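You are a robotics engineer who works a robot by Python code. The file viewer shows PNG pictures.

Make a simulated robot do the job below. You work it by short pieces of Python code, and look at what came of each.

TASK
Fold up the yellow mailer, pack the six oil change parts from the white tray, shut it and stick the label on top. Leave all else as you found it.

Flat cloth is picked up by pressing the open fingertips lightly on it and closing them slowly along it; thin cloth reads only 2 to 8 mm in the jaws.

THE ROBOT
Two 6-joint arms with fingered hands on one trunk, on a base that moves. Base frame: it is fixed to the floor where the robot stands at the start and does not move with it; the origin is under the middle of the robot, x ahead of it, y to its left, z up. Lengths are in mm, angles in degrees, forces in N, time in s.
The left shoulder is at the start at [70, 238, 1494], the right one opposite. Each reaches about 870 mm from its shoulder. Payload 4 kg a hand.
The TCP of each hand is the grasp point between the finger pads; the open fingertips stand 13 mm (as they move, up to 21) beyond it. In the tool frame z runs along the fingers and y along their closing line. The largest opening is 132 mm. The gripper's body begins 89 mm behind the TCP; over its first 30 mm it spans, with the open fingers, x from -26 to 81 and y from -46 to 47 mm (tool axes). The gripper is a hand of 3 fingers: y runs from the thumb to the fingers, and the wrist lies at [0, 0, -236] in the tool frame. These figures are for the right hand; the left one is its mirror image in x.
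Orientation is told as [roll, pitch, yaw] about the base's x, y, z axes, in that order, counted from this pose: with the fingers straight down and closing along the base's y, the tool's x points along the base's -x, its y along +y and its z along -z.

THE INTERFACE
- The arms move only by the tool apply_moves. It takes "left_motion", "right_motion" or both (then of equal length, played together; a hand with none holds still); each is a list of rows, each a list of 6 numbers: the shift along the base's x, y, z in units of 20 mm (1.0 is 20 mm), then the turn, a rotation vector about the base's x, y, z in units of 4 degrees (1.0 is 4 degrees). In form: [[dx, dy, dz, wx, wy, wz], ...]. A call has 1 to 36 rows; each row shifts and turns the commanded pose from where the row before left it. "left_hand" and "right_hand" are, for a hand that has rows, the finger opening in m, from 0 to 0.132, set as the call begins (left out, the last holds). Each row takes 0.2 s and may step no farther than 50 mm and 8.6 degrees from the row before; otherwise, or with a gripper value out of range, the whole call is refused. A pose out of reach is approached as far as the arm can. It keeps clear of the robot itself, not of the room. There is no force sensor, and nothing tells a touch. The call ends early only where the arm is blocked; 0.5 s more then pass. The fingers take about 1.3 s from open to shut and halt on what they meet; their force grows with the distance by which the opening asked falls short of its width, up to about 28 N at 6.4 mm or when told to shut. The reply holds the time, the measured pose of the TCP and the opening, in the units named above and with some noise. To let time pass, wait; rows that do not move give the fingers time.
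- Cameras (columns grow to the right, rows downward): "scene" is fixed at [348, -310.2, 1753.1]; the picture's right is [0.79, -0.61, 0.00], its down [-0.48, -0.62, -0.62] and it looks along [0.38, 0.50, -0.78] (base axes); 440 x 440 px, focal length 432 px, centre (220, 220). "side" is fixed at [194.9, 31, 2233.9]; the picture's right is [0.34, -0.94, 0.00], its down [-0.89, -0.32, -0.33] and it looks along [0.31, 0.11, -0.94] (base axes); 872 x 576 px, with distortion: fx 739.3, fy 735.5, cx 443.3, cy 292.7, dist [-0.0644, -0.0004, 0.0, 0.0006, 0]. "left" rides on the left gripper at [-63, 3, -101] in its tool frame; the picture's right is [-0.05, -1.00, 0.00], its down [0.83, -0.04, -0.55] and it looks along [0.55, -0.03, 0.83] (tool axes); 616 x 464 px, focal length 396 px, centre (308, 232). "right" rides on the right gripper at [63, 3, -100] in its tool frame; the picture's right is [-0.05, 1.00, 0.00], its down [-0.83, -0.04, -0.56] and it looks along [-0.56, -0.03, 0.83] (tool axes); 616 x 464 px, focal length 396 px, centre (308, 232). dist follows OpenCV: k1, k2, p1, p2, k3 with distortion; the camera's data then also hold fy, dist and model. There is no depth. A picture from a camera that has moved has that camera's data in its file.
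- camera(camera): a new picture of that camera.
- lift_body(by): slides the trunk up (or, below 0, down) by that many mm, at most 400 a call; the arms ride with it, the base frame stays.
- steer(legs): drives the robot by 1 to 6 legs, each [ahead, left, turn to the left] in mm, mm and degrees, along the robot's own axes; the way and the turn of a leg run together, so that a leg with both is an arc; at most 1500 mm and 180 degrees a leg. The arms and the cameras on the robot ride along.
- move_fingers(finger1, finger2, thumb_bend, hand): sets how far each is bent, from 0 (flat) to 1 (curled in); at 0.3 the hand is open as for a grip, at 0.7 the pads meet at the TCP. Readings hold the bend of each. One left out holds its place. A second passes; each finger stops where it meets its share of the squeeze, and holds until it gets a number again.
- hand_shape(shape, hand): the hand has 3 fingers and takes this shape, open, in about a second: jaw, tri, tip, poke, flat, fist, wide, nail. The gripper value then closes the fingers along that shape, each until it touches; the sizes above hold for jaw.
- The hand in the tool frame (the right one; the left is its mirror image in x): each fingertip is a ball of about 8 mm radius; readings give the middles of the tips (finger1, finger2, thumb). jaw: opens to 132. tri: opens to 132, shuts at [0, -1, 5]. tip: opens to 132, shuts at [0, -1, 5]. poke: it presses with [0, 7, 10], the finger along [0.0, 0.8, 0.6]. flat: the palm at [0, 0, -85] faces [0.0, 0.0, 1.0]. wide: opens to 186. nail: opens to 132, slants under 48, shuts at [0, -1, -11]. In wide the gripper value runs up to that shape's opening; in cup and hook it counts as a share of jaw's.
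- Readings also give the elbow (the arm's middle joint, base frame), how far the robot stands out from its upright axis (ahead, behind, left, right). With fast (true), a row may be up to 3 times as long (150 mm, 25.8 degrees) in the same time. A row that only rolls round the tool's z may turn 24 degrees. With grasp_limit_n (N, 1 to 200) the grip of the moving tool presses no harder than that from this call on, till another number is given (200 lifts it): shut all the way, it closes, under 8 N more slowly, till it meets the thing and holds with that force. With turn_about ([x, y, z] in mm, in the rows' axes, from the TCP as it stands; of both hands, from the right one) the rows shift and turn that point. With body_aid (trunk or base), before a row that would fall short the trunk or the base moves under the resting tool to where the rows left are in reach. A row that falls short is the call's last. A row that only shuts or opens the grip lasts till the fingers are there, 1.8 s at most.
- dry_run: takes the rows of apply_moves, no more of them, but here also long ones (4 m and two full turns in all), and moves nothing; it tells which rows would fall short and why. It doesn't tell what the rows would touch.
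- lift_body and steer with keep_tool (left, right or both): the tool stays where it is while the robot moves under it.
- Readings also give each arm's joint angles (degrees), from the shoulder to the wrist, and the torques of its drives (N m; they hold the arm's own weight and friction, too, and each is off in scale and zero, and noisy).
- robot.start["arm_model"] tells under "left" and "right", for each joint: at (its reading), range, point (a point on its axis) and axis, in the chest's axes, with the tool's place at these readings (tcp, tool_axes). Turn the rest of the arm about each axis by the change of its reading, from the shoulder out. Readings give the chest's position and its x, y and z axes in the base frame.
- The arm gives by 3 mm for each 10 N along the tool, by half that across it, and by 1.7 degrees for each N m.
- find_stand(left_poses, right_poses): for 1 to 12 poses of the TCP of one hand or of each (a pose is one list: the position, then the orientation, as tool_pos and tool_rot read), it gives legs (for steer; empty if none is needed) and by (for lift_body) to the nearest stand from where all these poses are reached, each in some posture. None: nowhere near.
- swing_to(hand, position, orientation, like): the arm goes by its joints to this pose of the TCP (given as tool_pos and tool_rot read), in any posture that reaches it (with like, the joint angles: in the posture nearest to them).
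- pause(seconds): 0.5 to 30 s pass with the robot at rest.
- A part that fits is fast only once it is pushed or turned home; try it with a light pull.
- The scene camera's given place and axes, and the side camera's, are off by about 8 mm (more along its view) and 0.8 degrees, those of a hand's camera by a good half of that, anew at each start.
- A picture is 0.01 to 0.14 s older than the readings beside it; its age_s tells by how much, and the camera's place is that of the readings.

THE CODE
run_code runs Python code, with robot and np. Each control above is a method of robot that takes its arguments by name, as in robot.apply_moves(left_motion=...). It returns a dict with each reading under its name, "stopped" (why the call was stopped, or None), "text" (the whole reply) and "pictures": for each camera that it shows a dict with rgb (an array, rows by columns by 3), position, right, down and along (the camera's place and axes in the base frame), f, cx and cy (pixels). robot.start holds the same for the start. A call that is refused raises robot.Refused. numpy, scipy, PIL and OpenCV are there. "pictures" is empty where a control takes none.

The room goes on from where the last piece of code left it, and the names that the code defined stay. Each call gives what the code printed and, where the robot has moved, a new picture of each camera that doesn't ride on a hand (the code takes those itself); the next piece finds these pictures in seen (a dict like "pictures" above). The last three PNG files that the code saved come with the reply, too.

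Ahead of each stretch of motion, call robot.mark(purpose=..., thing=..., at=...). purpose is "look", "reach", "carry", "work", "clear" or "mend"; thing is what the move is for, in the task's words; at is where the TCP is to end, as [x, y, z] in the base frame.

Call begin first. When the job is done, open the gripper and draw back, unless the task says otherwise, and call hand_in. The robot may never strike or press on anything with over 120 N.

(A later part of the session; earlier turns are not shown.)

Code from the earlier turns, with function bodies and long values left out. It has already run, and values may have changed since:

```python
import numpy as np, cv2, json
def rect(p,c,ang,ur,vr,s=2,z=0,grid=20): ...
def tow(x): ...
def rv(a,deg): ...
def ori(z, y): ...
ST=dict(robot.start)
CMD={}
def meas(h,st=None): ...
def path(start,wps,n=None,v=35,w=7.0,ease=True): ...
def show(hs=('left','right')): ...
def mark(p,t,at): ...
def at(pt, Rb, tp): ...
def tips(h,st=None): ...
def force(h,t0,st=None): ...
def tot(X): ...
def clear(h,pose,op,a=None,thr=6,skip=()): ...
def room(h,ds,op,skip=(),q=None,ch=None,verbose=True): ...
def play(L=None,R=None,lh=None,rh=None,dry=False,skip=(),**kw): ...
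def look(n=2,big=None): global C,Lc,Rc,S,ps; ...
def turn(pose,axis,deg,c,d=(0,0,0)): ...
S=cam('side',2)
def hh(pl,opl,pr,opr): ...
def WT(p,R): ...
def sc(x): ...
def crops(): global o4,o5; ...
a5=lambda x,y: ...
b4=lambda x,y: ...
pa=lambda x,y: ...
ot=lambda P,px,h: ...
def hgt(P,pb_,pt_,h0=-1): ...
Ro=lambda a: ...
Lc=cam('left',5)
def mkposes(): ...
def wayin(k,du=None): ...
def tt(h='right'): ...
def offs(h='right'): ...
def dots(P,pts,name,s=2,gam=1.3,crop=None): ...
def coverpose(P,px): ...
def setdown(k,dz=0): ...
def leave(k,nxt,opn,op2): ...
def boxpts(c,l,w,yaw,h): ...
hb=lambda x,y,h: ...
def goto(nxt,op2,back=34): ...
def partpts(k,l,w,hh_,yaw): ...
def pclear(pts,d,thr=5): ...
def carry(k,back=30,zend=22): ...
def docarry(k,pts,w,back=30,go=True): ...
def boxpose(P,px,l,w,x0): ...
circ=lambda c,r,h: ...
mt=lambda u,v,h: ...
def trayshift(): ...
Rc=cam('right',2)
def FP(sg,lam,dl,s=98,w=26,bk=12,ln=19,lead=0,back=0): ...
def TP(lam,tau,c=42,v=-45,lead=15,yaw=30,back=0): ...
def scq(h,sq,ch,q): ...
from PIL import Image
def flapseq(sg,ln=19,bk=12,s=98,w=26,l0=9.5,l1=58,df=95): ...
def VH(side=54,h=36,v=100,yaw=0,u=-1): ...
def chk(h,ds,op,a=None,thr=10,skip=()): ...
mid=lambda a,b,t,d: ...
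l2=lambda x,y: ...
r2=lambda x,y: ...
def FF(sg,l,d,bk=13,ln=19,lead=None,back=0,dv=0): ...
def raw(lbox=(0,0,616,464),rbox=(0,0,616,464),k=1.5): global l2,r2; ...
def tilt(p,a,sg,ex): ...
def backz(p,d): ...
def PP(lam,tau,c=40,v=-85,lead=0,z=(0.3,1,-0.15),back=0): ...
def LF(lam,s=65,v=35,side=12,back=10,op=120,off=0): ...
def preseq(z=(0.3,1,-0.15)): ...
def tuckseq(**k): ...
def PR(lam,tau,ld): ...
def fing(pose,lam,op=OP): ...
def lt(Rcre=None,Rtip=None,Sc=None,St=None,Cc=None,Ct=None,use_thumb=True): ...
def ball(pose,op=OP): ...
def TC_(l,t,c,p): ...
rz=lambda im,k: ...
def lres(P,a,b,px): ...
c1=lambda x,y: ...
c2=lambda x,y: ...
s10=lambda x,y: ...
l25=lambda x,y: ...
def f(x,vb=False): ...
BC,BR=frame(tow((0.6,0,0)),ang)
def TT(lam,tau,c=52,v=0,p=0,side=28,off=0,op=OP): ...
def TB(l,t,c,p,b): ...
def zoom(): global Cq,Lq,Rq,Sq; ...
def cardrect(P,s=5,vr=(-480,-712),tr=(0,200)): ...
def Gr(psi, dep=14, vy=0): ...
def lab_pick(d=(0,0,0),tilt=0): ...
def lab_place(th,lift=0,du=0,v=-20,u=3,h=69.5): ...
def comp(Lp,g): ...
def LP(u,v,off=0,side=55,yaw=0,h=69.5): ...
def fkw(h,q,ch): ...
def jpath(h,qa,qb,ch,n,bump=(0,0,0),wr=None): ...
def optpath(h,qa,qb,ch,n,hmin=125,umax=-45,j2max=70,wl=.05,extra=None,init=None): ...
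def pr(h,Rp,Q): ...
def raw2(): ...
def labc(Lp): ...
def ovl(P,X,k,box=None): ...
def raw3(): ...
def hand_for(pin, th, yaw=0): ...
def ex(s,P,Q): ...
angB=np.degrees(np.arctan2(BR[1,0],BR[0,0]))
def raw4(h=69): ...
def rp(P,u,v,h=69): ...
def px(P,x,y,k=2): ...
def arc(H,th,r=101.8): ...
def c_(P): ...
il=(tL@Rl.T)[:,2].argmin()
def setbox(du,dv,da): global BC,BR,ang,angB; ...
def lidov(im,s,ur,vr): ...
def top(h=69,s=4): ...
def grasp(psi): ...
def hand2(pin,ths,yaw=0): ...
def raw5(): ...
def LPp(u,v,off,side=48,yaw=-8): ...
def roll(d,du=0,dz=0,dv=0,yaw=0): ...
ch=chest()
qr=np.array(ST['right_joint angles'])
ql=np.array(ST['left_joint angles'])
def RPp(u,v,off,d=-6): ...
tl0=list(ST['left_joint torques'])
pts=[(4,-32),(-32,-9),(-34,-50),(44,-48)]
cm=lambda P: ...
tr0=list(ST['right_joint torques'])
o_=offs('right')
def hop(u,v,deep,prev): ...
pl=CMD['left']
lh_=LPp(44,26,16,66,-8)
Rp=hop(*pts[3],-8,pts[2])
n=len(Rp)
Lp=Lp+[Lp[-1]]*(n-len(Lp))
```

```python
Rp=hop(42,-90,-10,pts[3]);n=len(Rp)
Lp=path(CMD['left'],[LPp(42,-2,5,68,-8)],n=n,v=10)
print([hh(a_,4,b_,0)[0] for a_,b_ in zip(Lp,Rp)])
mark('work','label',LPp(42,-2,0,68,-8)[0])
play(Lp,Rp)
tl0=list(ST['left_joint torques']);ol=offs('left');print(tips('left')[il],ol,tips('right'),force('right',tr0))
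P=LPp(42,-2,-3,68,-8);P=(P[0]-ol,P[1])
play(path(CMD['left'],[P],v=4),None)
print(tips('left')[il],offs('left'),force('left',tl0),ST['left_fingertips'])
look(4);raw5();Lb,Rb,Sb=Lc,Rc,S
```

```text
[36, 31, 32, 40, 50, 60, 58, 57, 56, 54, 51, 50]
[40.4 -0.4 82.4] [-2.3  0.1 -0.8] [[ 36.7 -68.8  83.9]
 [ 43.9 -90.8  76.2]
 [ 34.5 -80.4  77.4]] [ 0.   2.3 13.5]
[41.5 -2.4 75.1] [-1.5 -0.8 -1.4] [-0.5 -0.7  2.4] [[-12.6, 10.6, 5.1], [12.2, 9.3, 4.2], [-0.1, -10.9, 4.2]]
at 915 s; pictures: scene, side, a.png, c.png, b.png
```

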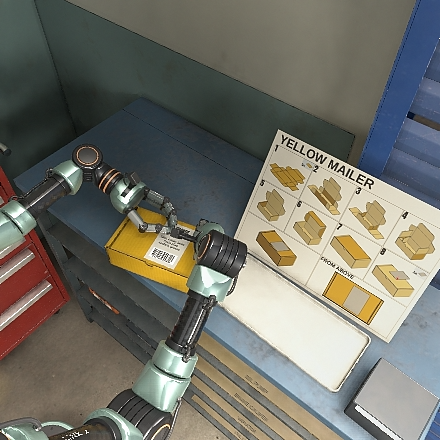

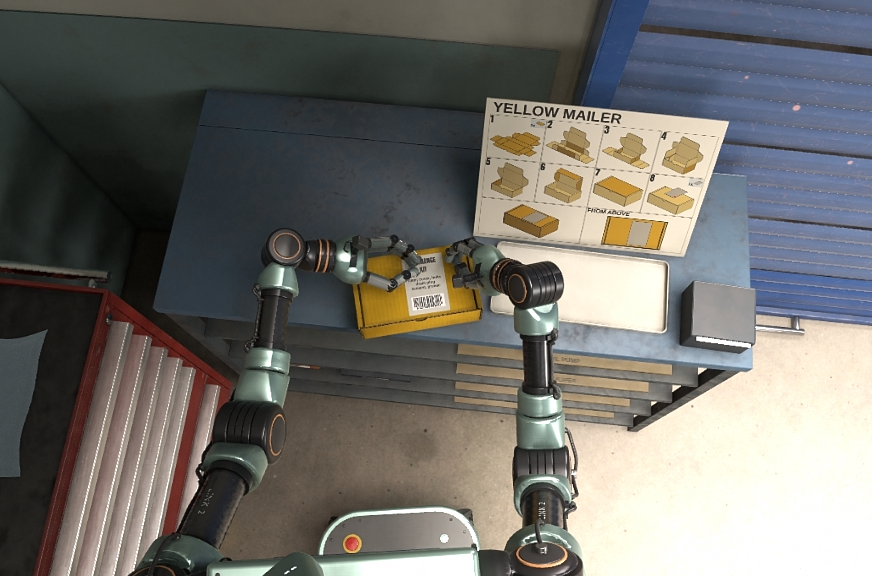

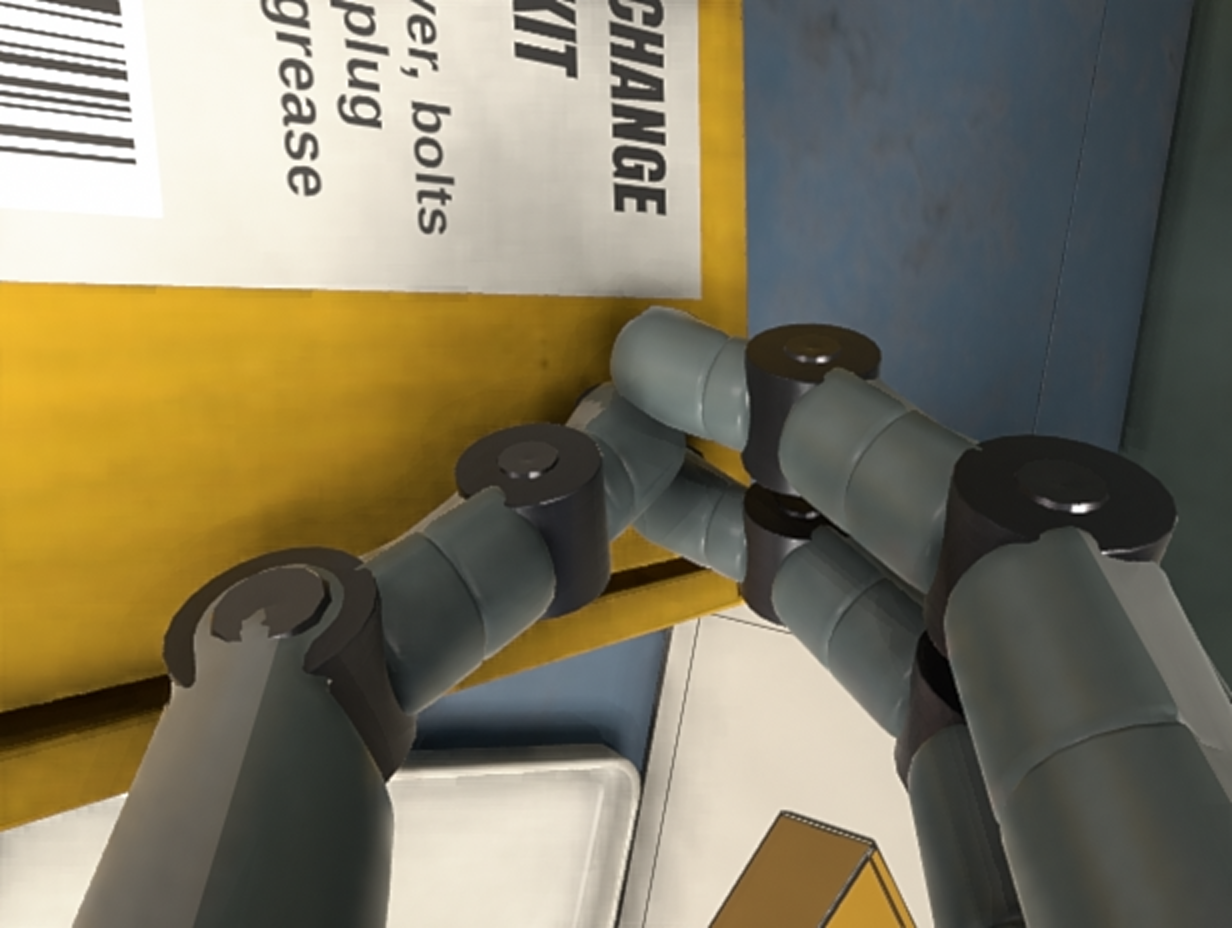

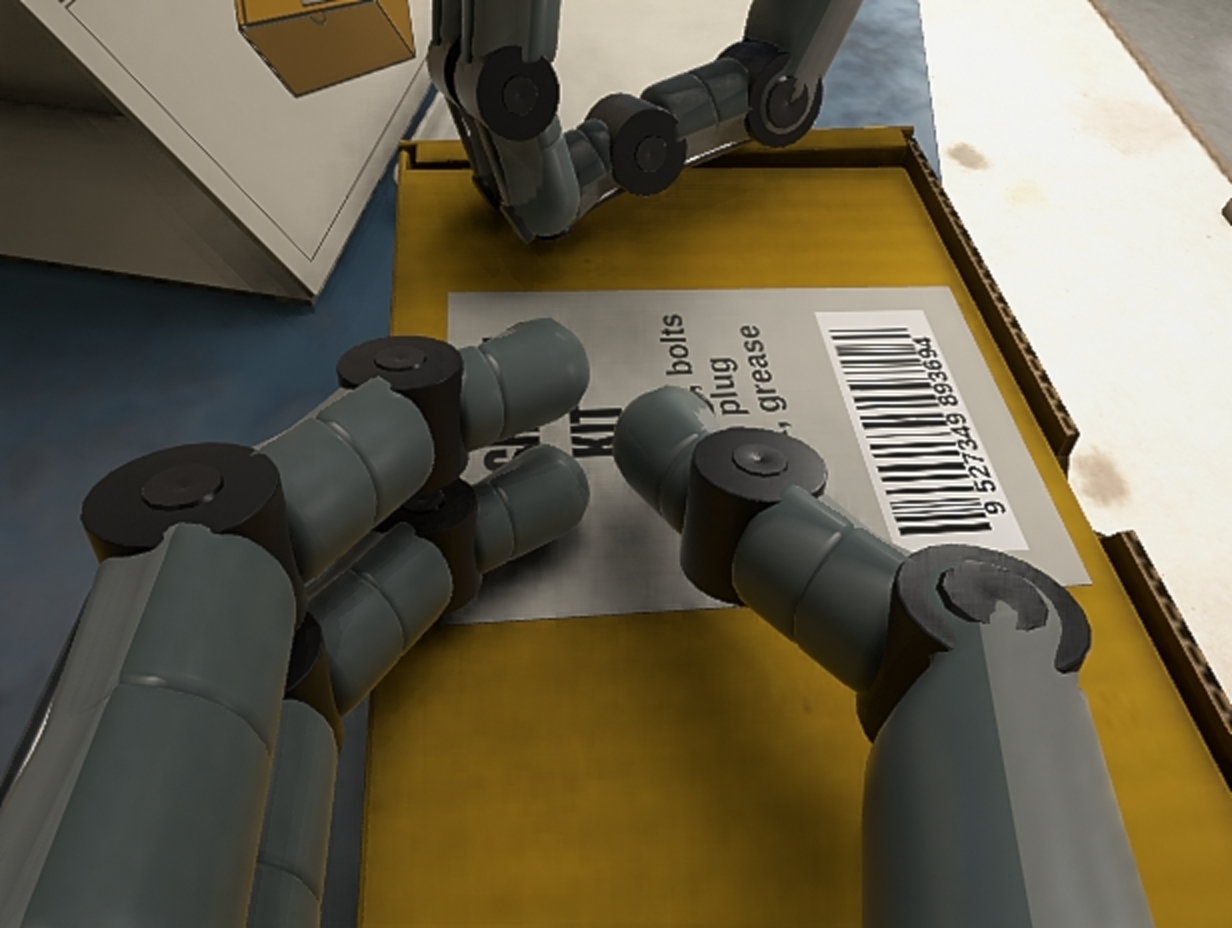

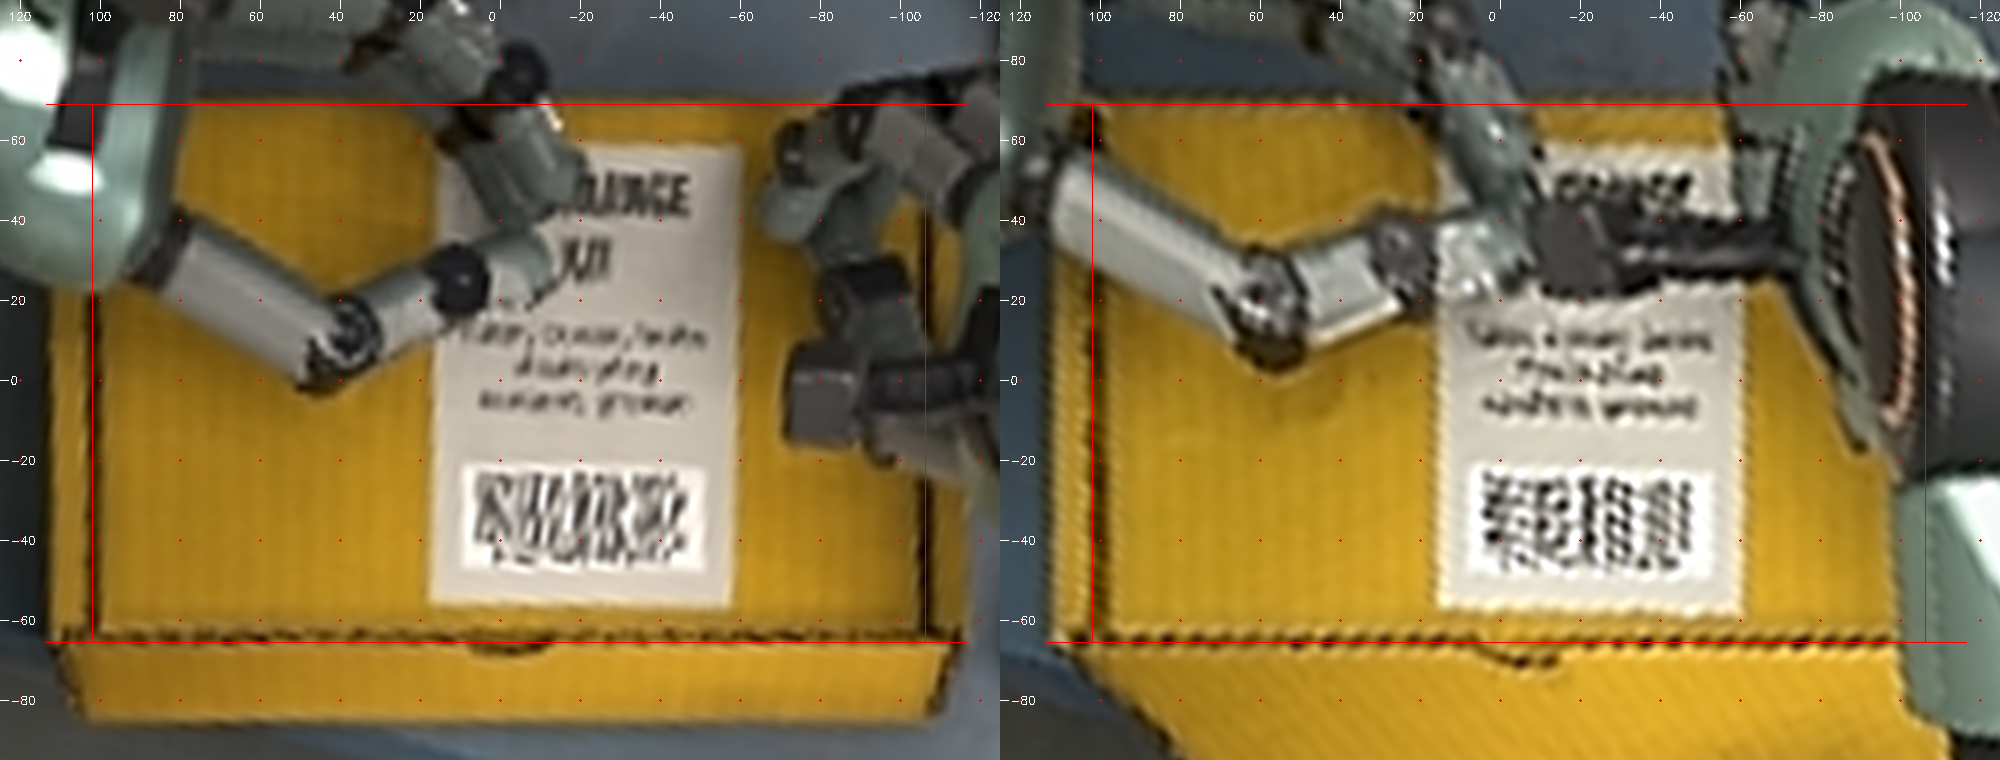

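```python
pl=CMD['left'];P=(pl[0]+BR@np.array([0,7.5,-1.2]),pl[1])
mark('work','label',P[0])
trb=list(ST['right_joint torques'])
play(path(pl,[P],n=4),None)
print(tips('left')[il],offs('left'),force('left',tl0),force('right',trb),ST['left_fingertips'])
look(4)
Image.fromarray(np.vstack([rz(Rb['rgb'][100:200,150:400],6),rz(Rc['rgb'][100:200,150:400],6)])).save('a.png')
Image.fromarray(np.hstack([rect(P_,BC,angB,(-75,75),(-120,50),5,68,0) for P_ in(Lb,Lc)])).save('b.png')
Image.fromarray(np.hstack([rect(P_,BC,angB,(-75,75),(-120,50),5,68,0) for P_ in(Sb,S)])).save('c.png')
```

```text
[44.2  2.9 76.8] [-0.4 -0.8  1.4] [-0.2 -2.8  5.3] [ 0.9  0.6 -0.5] [[-12.6, 10.6, 5.1], [11.6, 11.1, 5.3], [-0.1, -10.9, 4.2]]
at 916 s; pictures: scene, side, a.png, b.png, c.png
```

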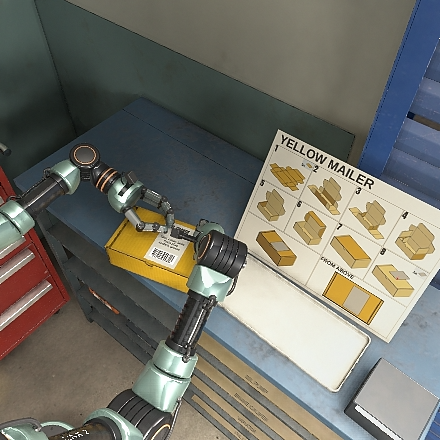

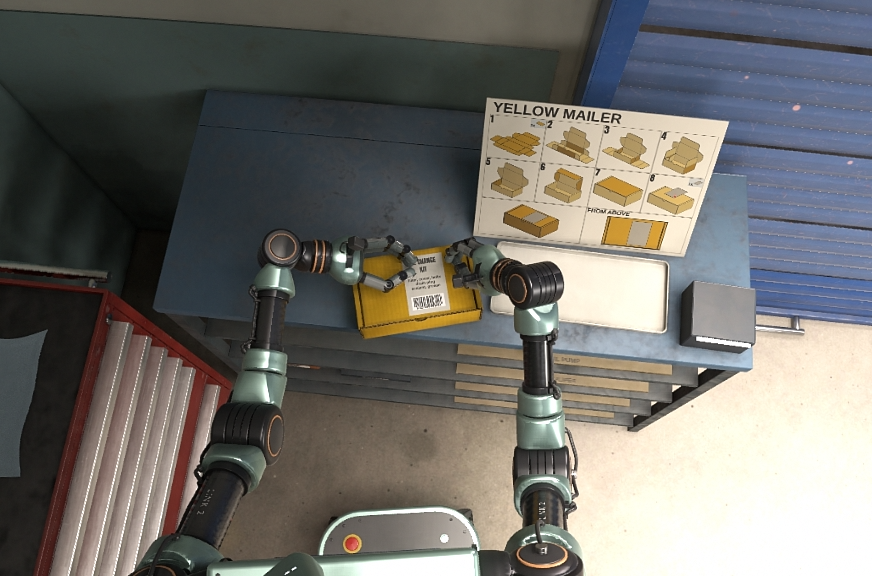

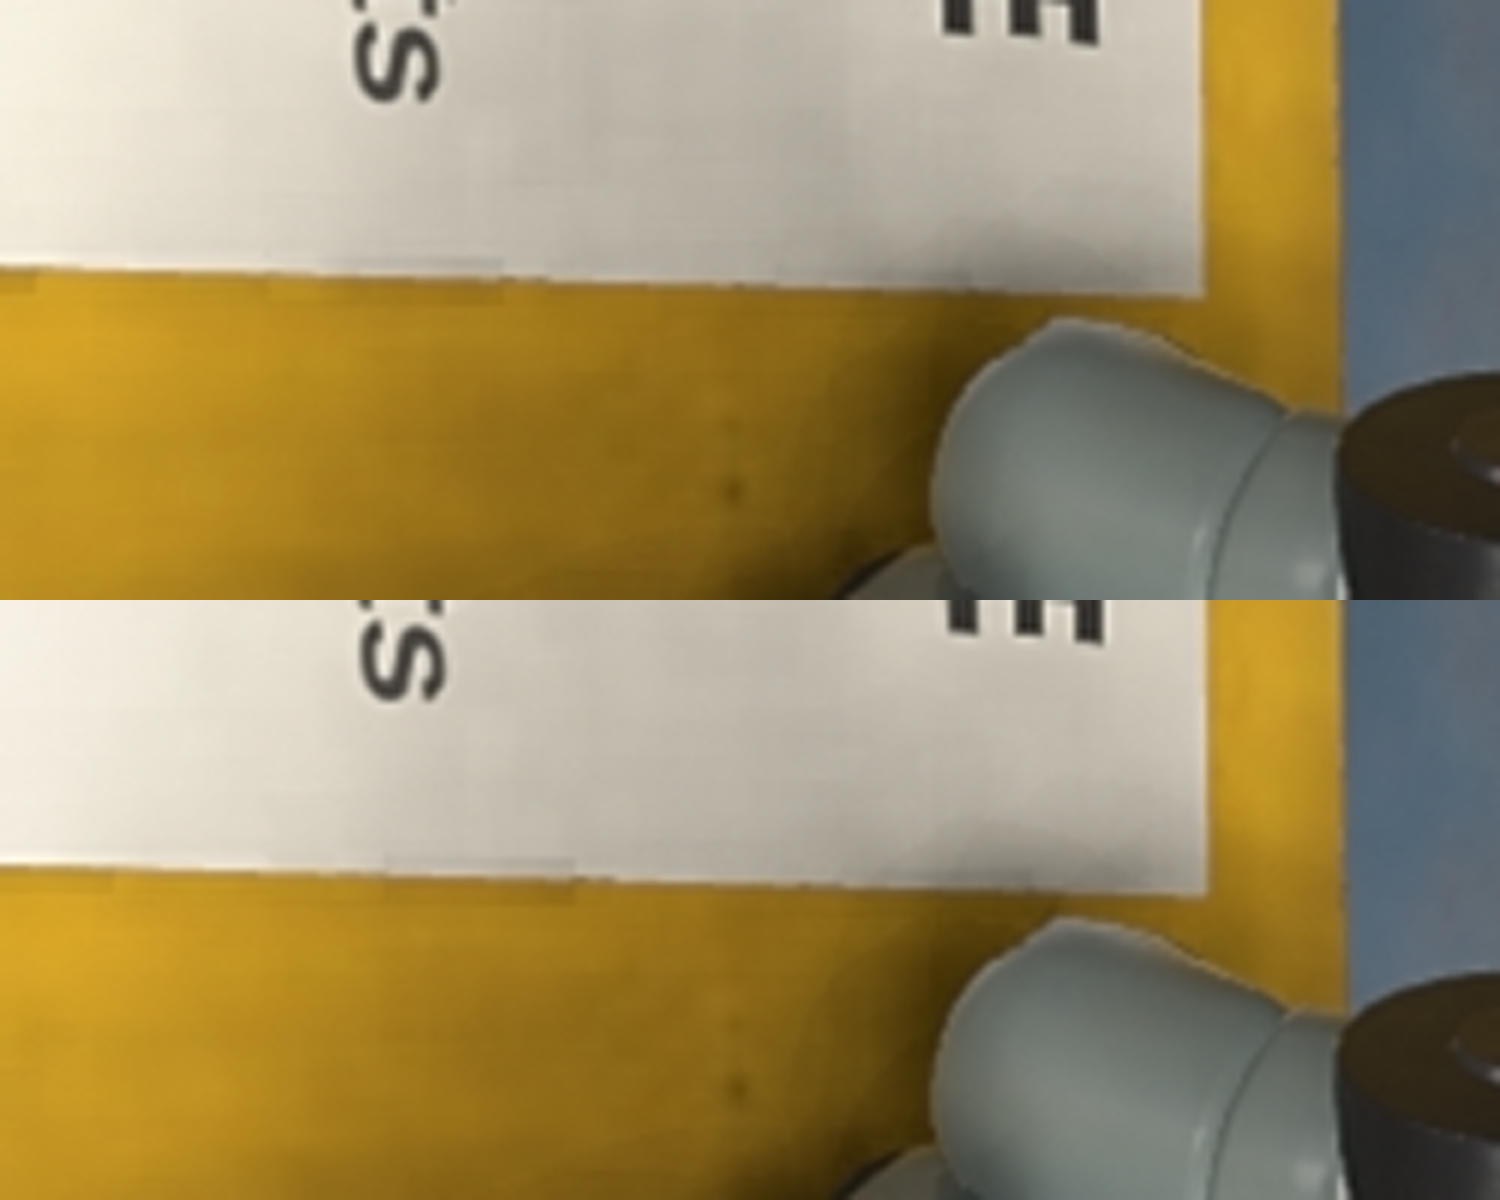

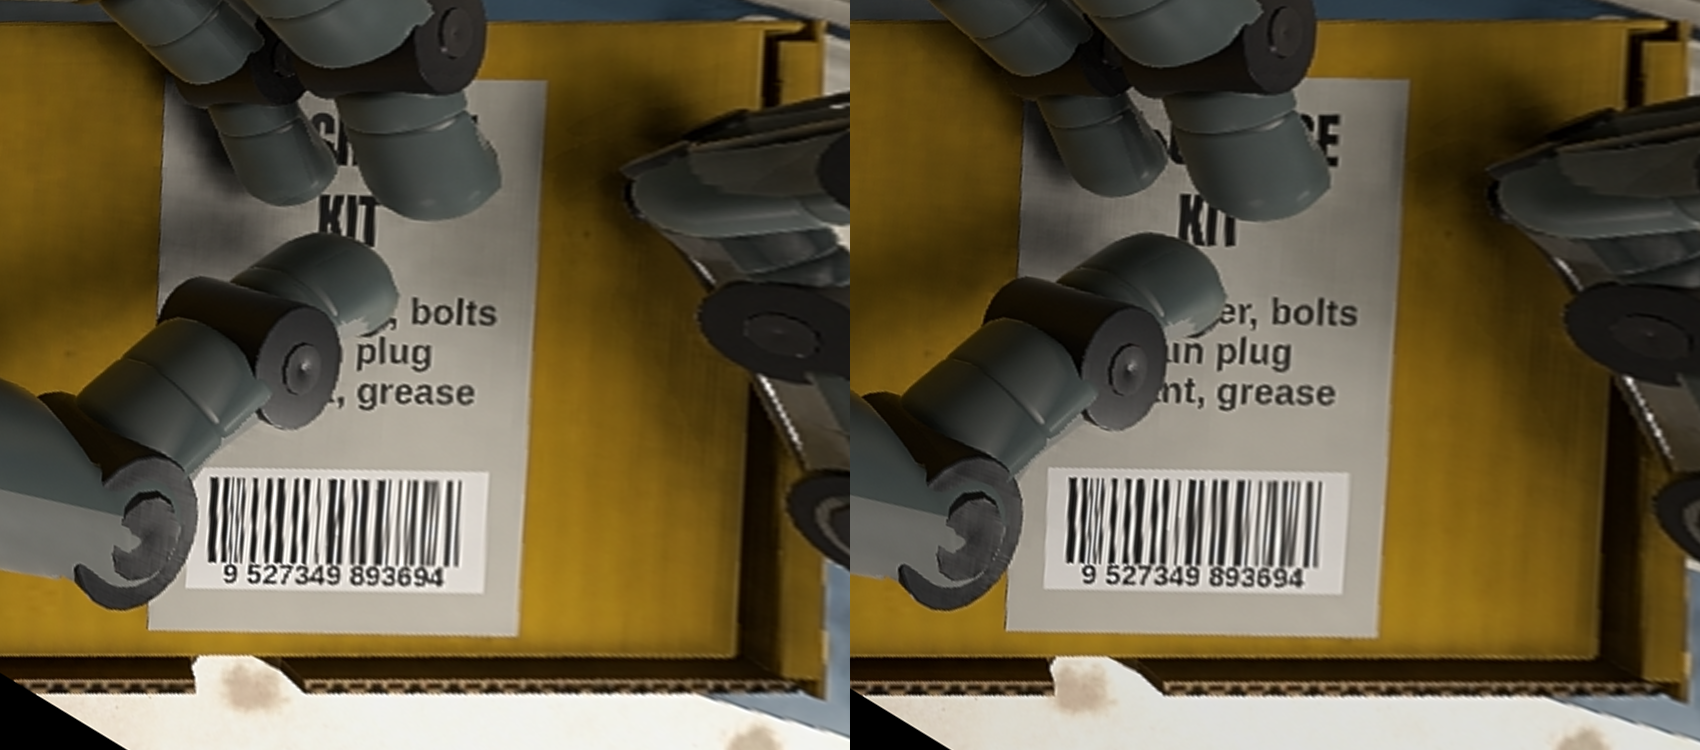

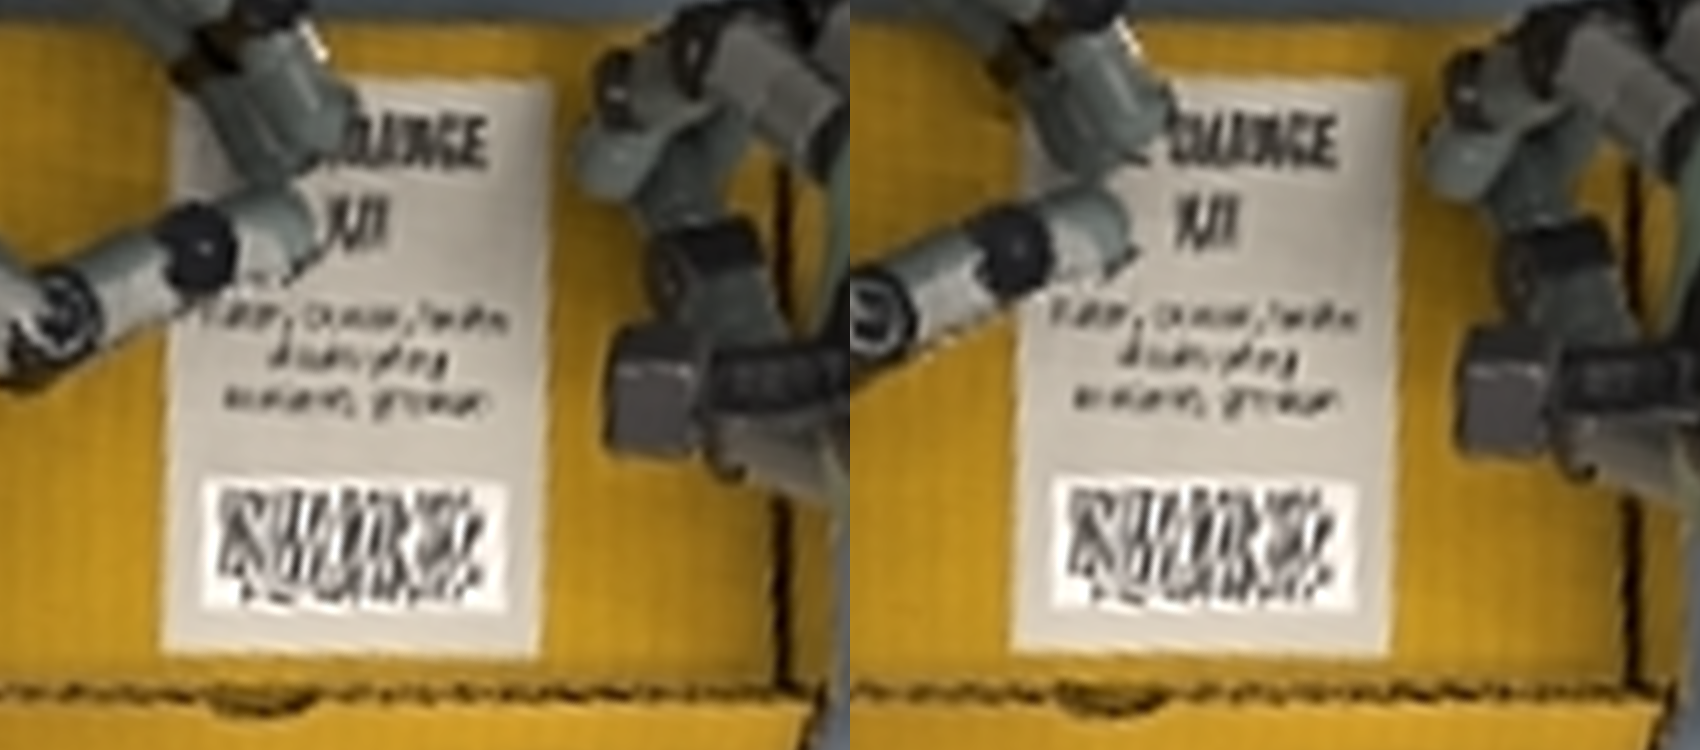

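```python
print('corners now',[tot(tow((u,v,0)))[:2].round().tolist() for u,v in((-68,113.5),(69,113.5),(69,-116.5),(-68,-116.5))])
OP=80;TT=np.array([0,-(OP/2+9),4.7])
def LT(u,v,h,side=58,rl=32,yaw=2):
    R=ori((0,-np.sin(np.radians(side)),-np.cos(np.radians(side))),(1,0,0))
    Ra=R@rv((0,0,1),rl);Rb_=R@rv((0,0,1),-rl);R=Ra if Ra[2,1]>0 else Rb_
    return at((u,v,h),rv((0,0,1),yaw)@R,TT)
ql=np.array(ST['left_joint angles'])
for side in(58,66):
  for yaw in(-6,2,8):
    P=LT(-92,90,48,side,32,yaw);Pc=LT(-77,90,48,side,32,yaw);Pe=turn(Pc,(0,0,1),-12,(0,-100,0))
    print(side,yaw,scq('left',[LT(-92,90,95,side,32,yaw),P,Pe],ch,ql),clear('left',Pc,OP,thr=10),room('left',[P,Pe],OP,verbose=True))
```

```text
corners now [[-194.0, -91.0], [-62.0, -54.0], [1.0, -275.0], [-131.0, -313.0]]
left room {}
58 -6 ([2, 2, 11], array([[  28.,   -9.,    0.,   91.,   52., -105.,   -7.],
       [  25.,   -9.,    0.,   86.,   51., -100.,  -13.],
       [  44.,   -6.,    0.,   55.,   55., -102.,  -28.]])) ['F:T2 -3', 'lid:T2 6', 'tuck:T2 3', 'dL:T2 9', 'eFL:T2 -1', 'oL:T1 -3', 'iL:T2 1'] {}
left room {}
58 2 ([1, 1, 9], array([[  23.,  -10.,    0.,   98.,   48., -101.,   -2.],
       [  20.,   -9.,    0.,   94.,   48.,  -96.,   -8.],
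       [  38.,   -5.,    0.,   66.,   55.,  -99.,  -21.]])) ['F:T2 0', 'lid:Btip 6', 'tuck:T2 4', 'eFL:T2 1', 'oL:T2 -0', 'iL:T2 3'] {}
left room {}
58 8 ([-1, 0, 8], array([[ 20., -11.,   0., 103.,  45., -98.,   1.],
       [ 17., -10.,   0.,  98.,  45., -93.,  -4.],
       [ 34.,  -5.,   0.,  73.,  54., -96., -16.]])) ['F:Ttip 1', 'lid:Btip 6', 'tuck:Ttip 5', 'eFL:T2 3', 'oL:T2 2', 'iL:T2 5'] {}
left room {}
66 -6 ([5, 5, 13], array([[  26.,   -6.,    0.,   89.,   62., -100.,   -9.],
       [  23.,   -6.,    0.,   84.,   61.,  -96.,  -16.],
       [  44.,   -3.,    0.,   49.,   64., -100.,  -32.]])) ['F:T2 -3', 'lid:T2 8', 'tuck:T2 3', 'eFL:T2 -2', 'oL:T2 -4', 'iL:T2 1'] {}
left room {}
66 2 ([4, 4, 11], array([[ 21.,  -6.,   0.,  97.,  59., -95.,  -4.],
       [ 18.,  -6.,   0.,  91.,  59., -91., -11.],
       [ 37.,  -3.,   0.,  62.,  64., -96., -25.]])) ['F:T2 0', 'lid:Btip 8', 'tuck:T2 4', 'eFL:T2 1', 'oL:T2 -1', 'iL:T2 3'] {}
left room {}
66 8 ([3, 4, 10], array([[ 17.,  -7.,   0., 102.,  56., -91.,  -1.],
       [ 14.,  -6.,   0.,  97.,  56., -87.,  -7.],
       [ 33.,  -2.,   0.,  70.,  64., -92., -19.]])) ['F:Ttip 1', 'lid:Btip 8', 'tuck:Ttip 5', 'eFL:T2 3', 'oL:T2 1', 'iL:T2 5'] {}
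at 916 s; pictures: none, as the robot has not moved
```

```python
pl,prr=CMD['left'],CMD['right'];ol=np.array([-1.5,.3,-1.])
lu=(pl[0]+BR@np.array([0,6,22.]),pl[1]);ru=(prr[0]+BR@np.array([-3,0,26.]),prr[1])
L1,R1_=path(pl,[lu],n=3,v=20),path(prr,[ru],n=3,v=20)
cl=lambda P:(P[0]-ol,P[1])
la=cl(LT(-92,90,100,66,36,8));lb=cl(LT(-90,90,50,66,36,8))
L2=path(lu,[(*mid(lu,la,.5,(0,14,10)),22),(*la,22),(*lb,16)],w=6.5)
rfin=(WT((-235,-345,175),np.eye(3))[0],turn(prr,(0,1,0),-22,(0,0,0))[1])
R2=path(ru,[(*mid(ru,rfin,.4,(0,0,14)),26),rfin],n=len(L2),v=26)
print(len(L2),len(R2),scq('left',L1+L2,ch,ql)[0],scq('right',R1_+R2,ch,np.array(ST['right_joint angles']))[0])
chk('left',L2,OP,thr=9);chk('left',L2[:4],4,thr=9);chk('right',R2,90,thr=9);print(min(hh(a_,OP,b_,90)[0] for a_,b_ in zip(L2,R2)))
room('left',L1+L2,OP);room('right',R1_+R2,90)
```

```text
10 10 [7, 7, 7, 6, 5, 5, 4, 3, 2, 2, 3, 3, 3] [19, 20, 20, 21, 23, 26, 25, 19, 14, 9, 0, -4, -6]
left []
left []
right [(0, ['lid:Ttip -9', 'dR:T2 8', 'iR:T2 9']), (1, ['lid:Ttip 1'])]
61
left room {}
right room {}
at 916 s; pictures: none, as the robot has not moved
```

```python
ru=(prr[0]+BR@np.array([-10,-4,52.]),prr[1]);R1_=path(prr,[((prr[0]+[0,0,14.]),prr[1],14),(*ru,24)],n=4);L1=path(pl,[lu],n=len(R1_),v=20)
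qr=np.array(ST['right_joint angles'])
for fin,d_ in(((-175,-400,170),-15),((-160,-410,165),-20),((-150,-400,160),-10)):
    rfin=(WT(fin,np.eye(3))[0],turn(prr,(0,1,0),d_,(0,0,0))[1]);R2=path(ru,[rfin],n=len(L2),v=26)
    o,Q=scq('right',R1_+R2,ch,qr);print(fin,o,Q[-1])
    if min(o)>=6:break
chk('right',R2,80,thr=9);print(room('right',R1_+R2,80))
assert min(o)>=6
mark('clear','label',ru[0]);play(L1,R1_)
mark('mend','yellow mailer',lb[0]);play(L2,R2,lh=OP,rh=80)
show();print(tips('left'))
look(3);raw5()
```

```text
(-175, -400, 170) [19, 20, 21, 21, 22, 23, 26, 29, 26, 23, 20, 17, -3, -5] [-14.  90.   0. 126.  86. -28.  14.]
(-160, -410, 165) [19, 20, 21, 21, 22, 24, 28, 30, 27, 24, 21, 19, -4, -5] [-19.  90.   0. 123.  92. -18.   3.]
(-150, -400, 160) [19, 20, 21, 21, 21, 23, 24, 27, 30, 27, 25, 23, 21, -1] [-14.  90.   0. 123.  94. -28.   8.]
right []
right room {}
{}
Traceback (most recent call last):
  File "code536", line 8, in <module>
    assert min(o)>=6
           ^^^^^^^^^
AssertionError
at 916 s; pictures: none, as the robot has not moved
```

```python
for fin,d_ in(((-185,-335,165),-8),((-170,-335,160),-8),((-150,-330,160),-5)):
    rfin=(WT(fin,np.eye(3))[0],turn(prr,(0,1,0),d_,(0,0,0))[1]);R2=path(ru,[rfin],n=len(L2),v=26)
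    o,Q=scq('right',R1_+R2,ch,qr);print(fin,o,Q[-1])
    if min(o)>=6 and Q[:,1].max()<65:break
chk('right',R2,80,thr=9);print(room('right',R1_+R2,80))
assert min(o)>=6 and Q[:,1].max()<65
mark('clear','label',ru[0]);play(L1,R1_)
mark('mend','yellow mailer',lb[0]);play(L2,R2,lh=OP,rh=80)
show();print(tips('left'))
look(3);raw5()
```

```text
(-185, -335, 165) [19, 20, 21, 21, 21, 21, 22, 23, 25, 22, 18, 15, 12, 10] [ -1.  59.   0. 134.  68. -61.  22.]
right []
right room {}
{}
left box pos [-49.9  88.2  78.4] meas-cmd [-1.4  1.  -0.8] rot dev [-0.  -0.2 -0.1] w 78.3 wide q [14.1, -7.0, 0.0, 98.2, 55.8, -87.7, -10.7] tq [9.67, -2.2, -0.11, 6.29, 0.65, 0.27, -0.03]
right box pos [-125.  -123.8  162.7] meas-cmd [ 1.3 -0.6 -2.3] rot dev [-0.1 -0.2  0. ] w 79.7 wide q [-2.1, 62.2, 0.0, 134.2, 68.5, -57.5, 22.3] tq [6.74, 9.2, -0.18, 2.48, -0.15, 0.78, 0.0]
[[-15.5  72.8 110.7]
 [ -2.7  82.3  93.7]
 [-89.7  90.8  50.5]]
at 923 s; pictures: scene, side, a.png, c.png, b.png
```

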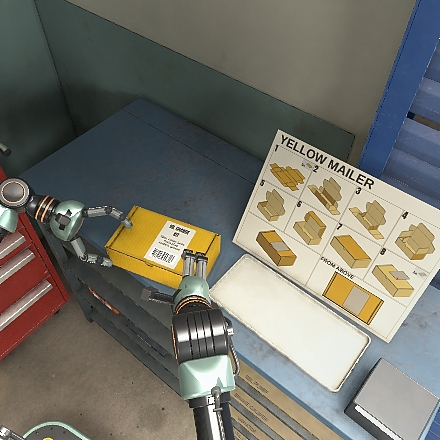

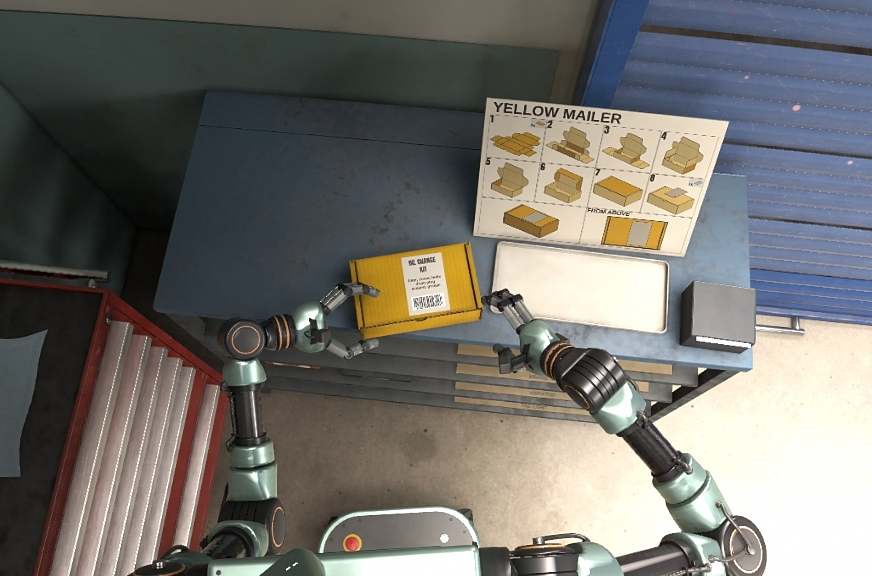

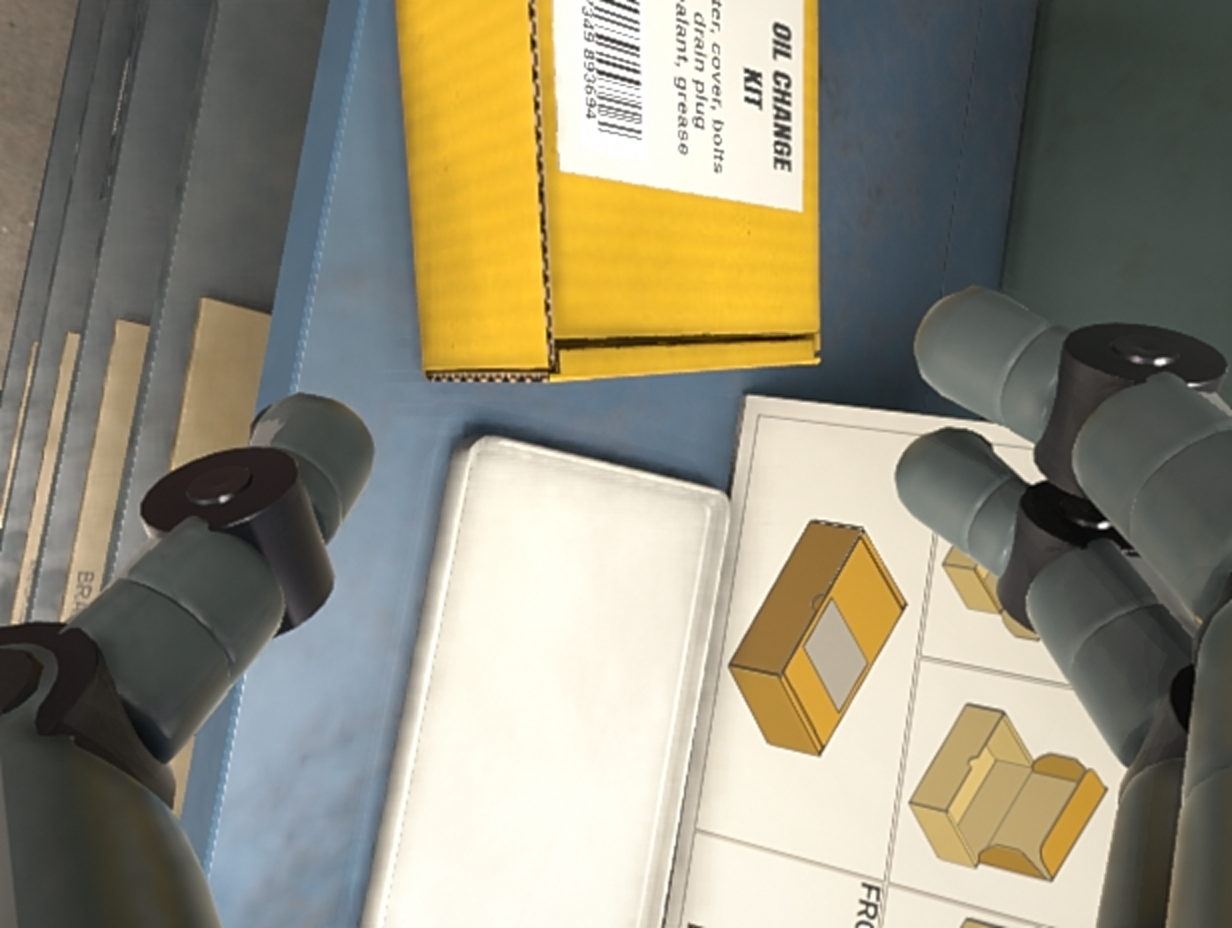

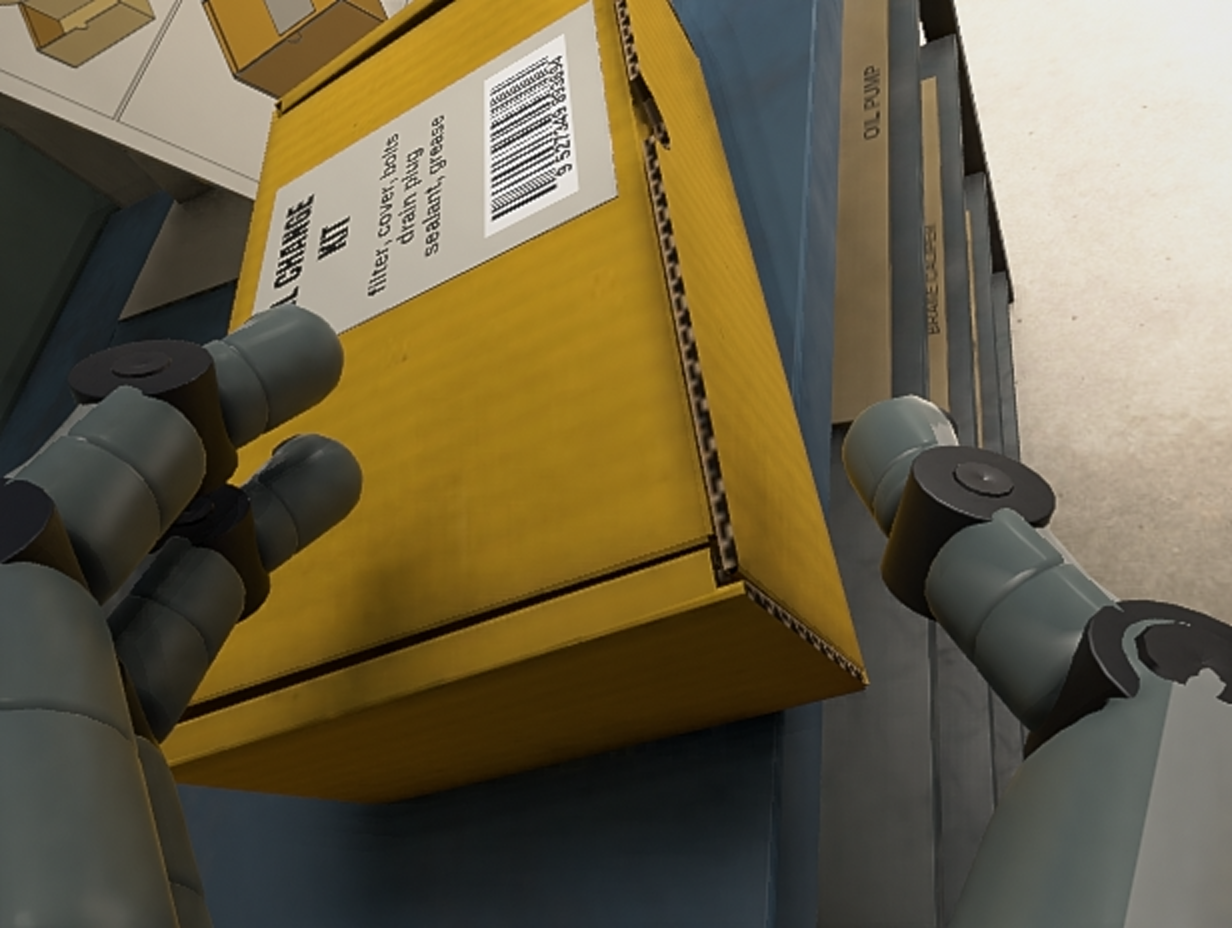

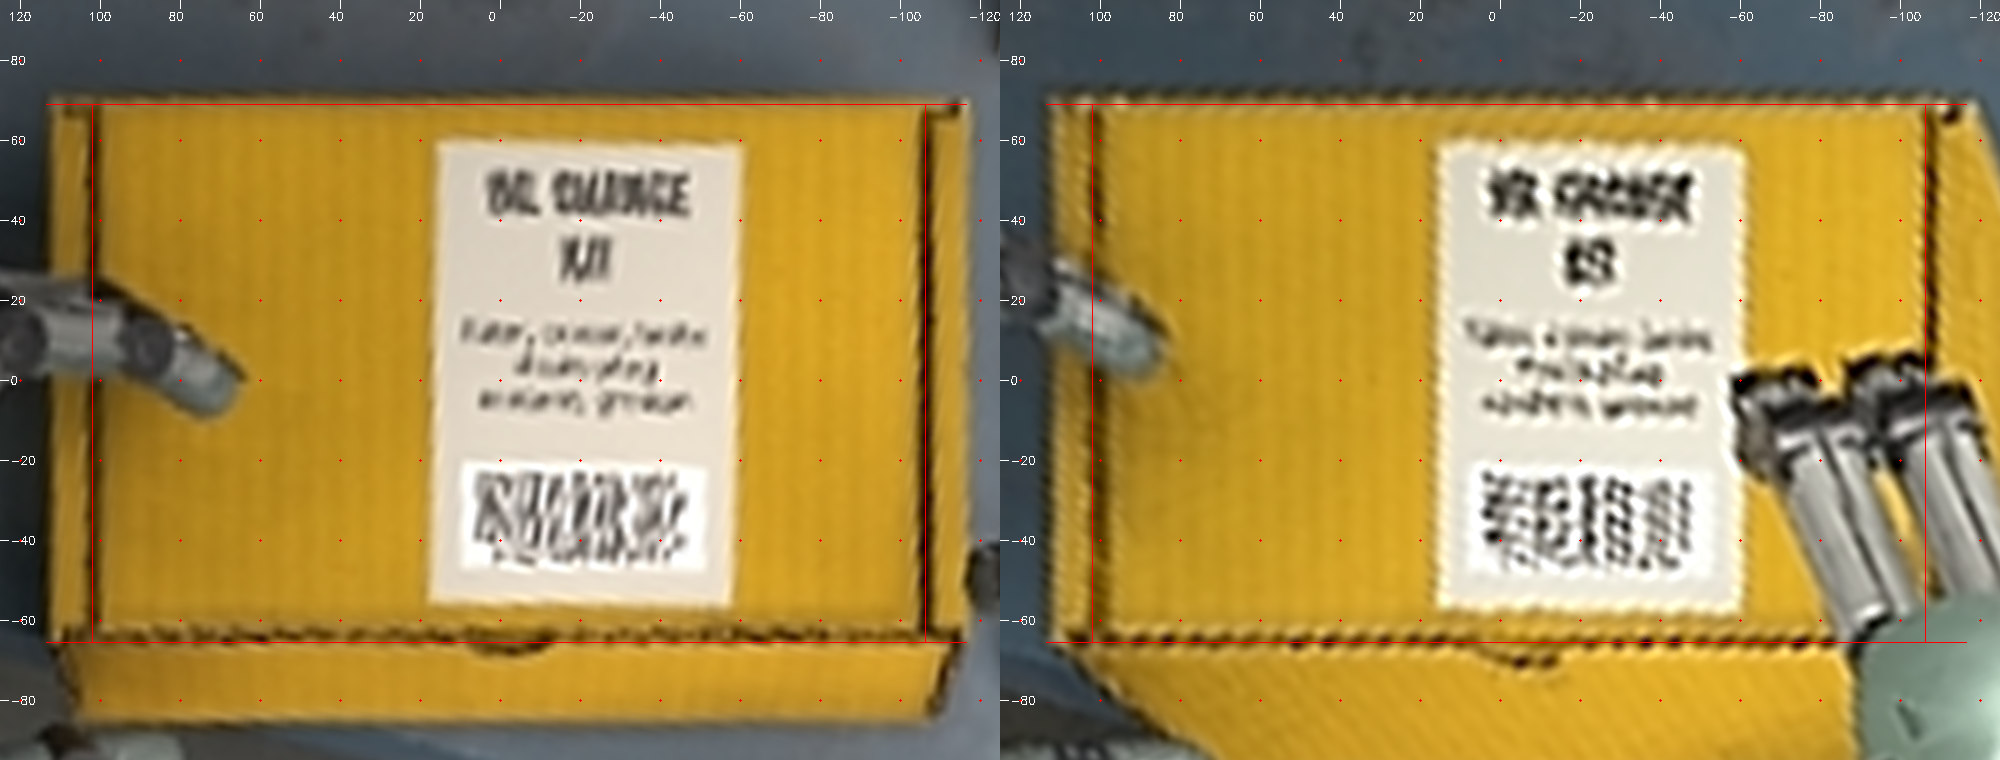

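```python
Pc=cl(LT(-76,90,49,66,36,8))
wps=[(*Pc,8)]+[(*turn(Pc,(0,0,1),-a,(0,-100,0)),7) for a in(4,8,12)]
Lp=path(CMD['left'],wps);print(len(Lp),scq('left',Lp,ch,np.array(ST['left_joint angles']))[0])
mark('mend','yellow mailer',Lp[-1][0])
play(Lp,None)
show(('left',))
look(3)
setbox(20.8,-2.2,-12)
raw5()
```

```text
9 [3, 4, 4, 5, 6, 8, 9, 10, 10]
left box pos [ 4.5 90.2 76.8] meas-cmd [-0.6 -0.1 -1.4] rot dev [0.1 0.1 0. ] w 78.9 wide q [31.7, -2.9, 0.0, 72.3, 63.4, -92.8, -21.9] tq [13.48, -0.78, -0.16, 6.71, 0.67, 0.27, 0.02]
at 925 s; pictures: scene, side, a.png, c.png, b.png
```

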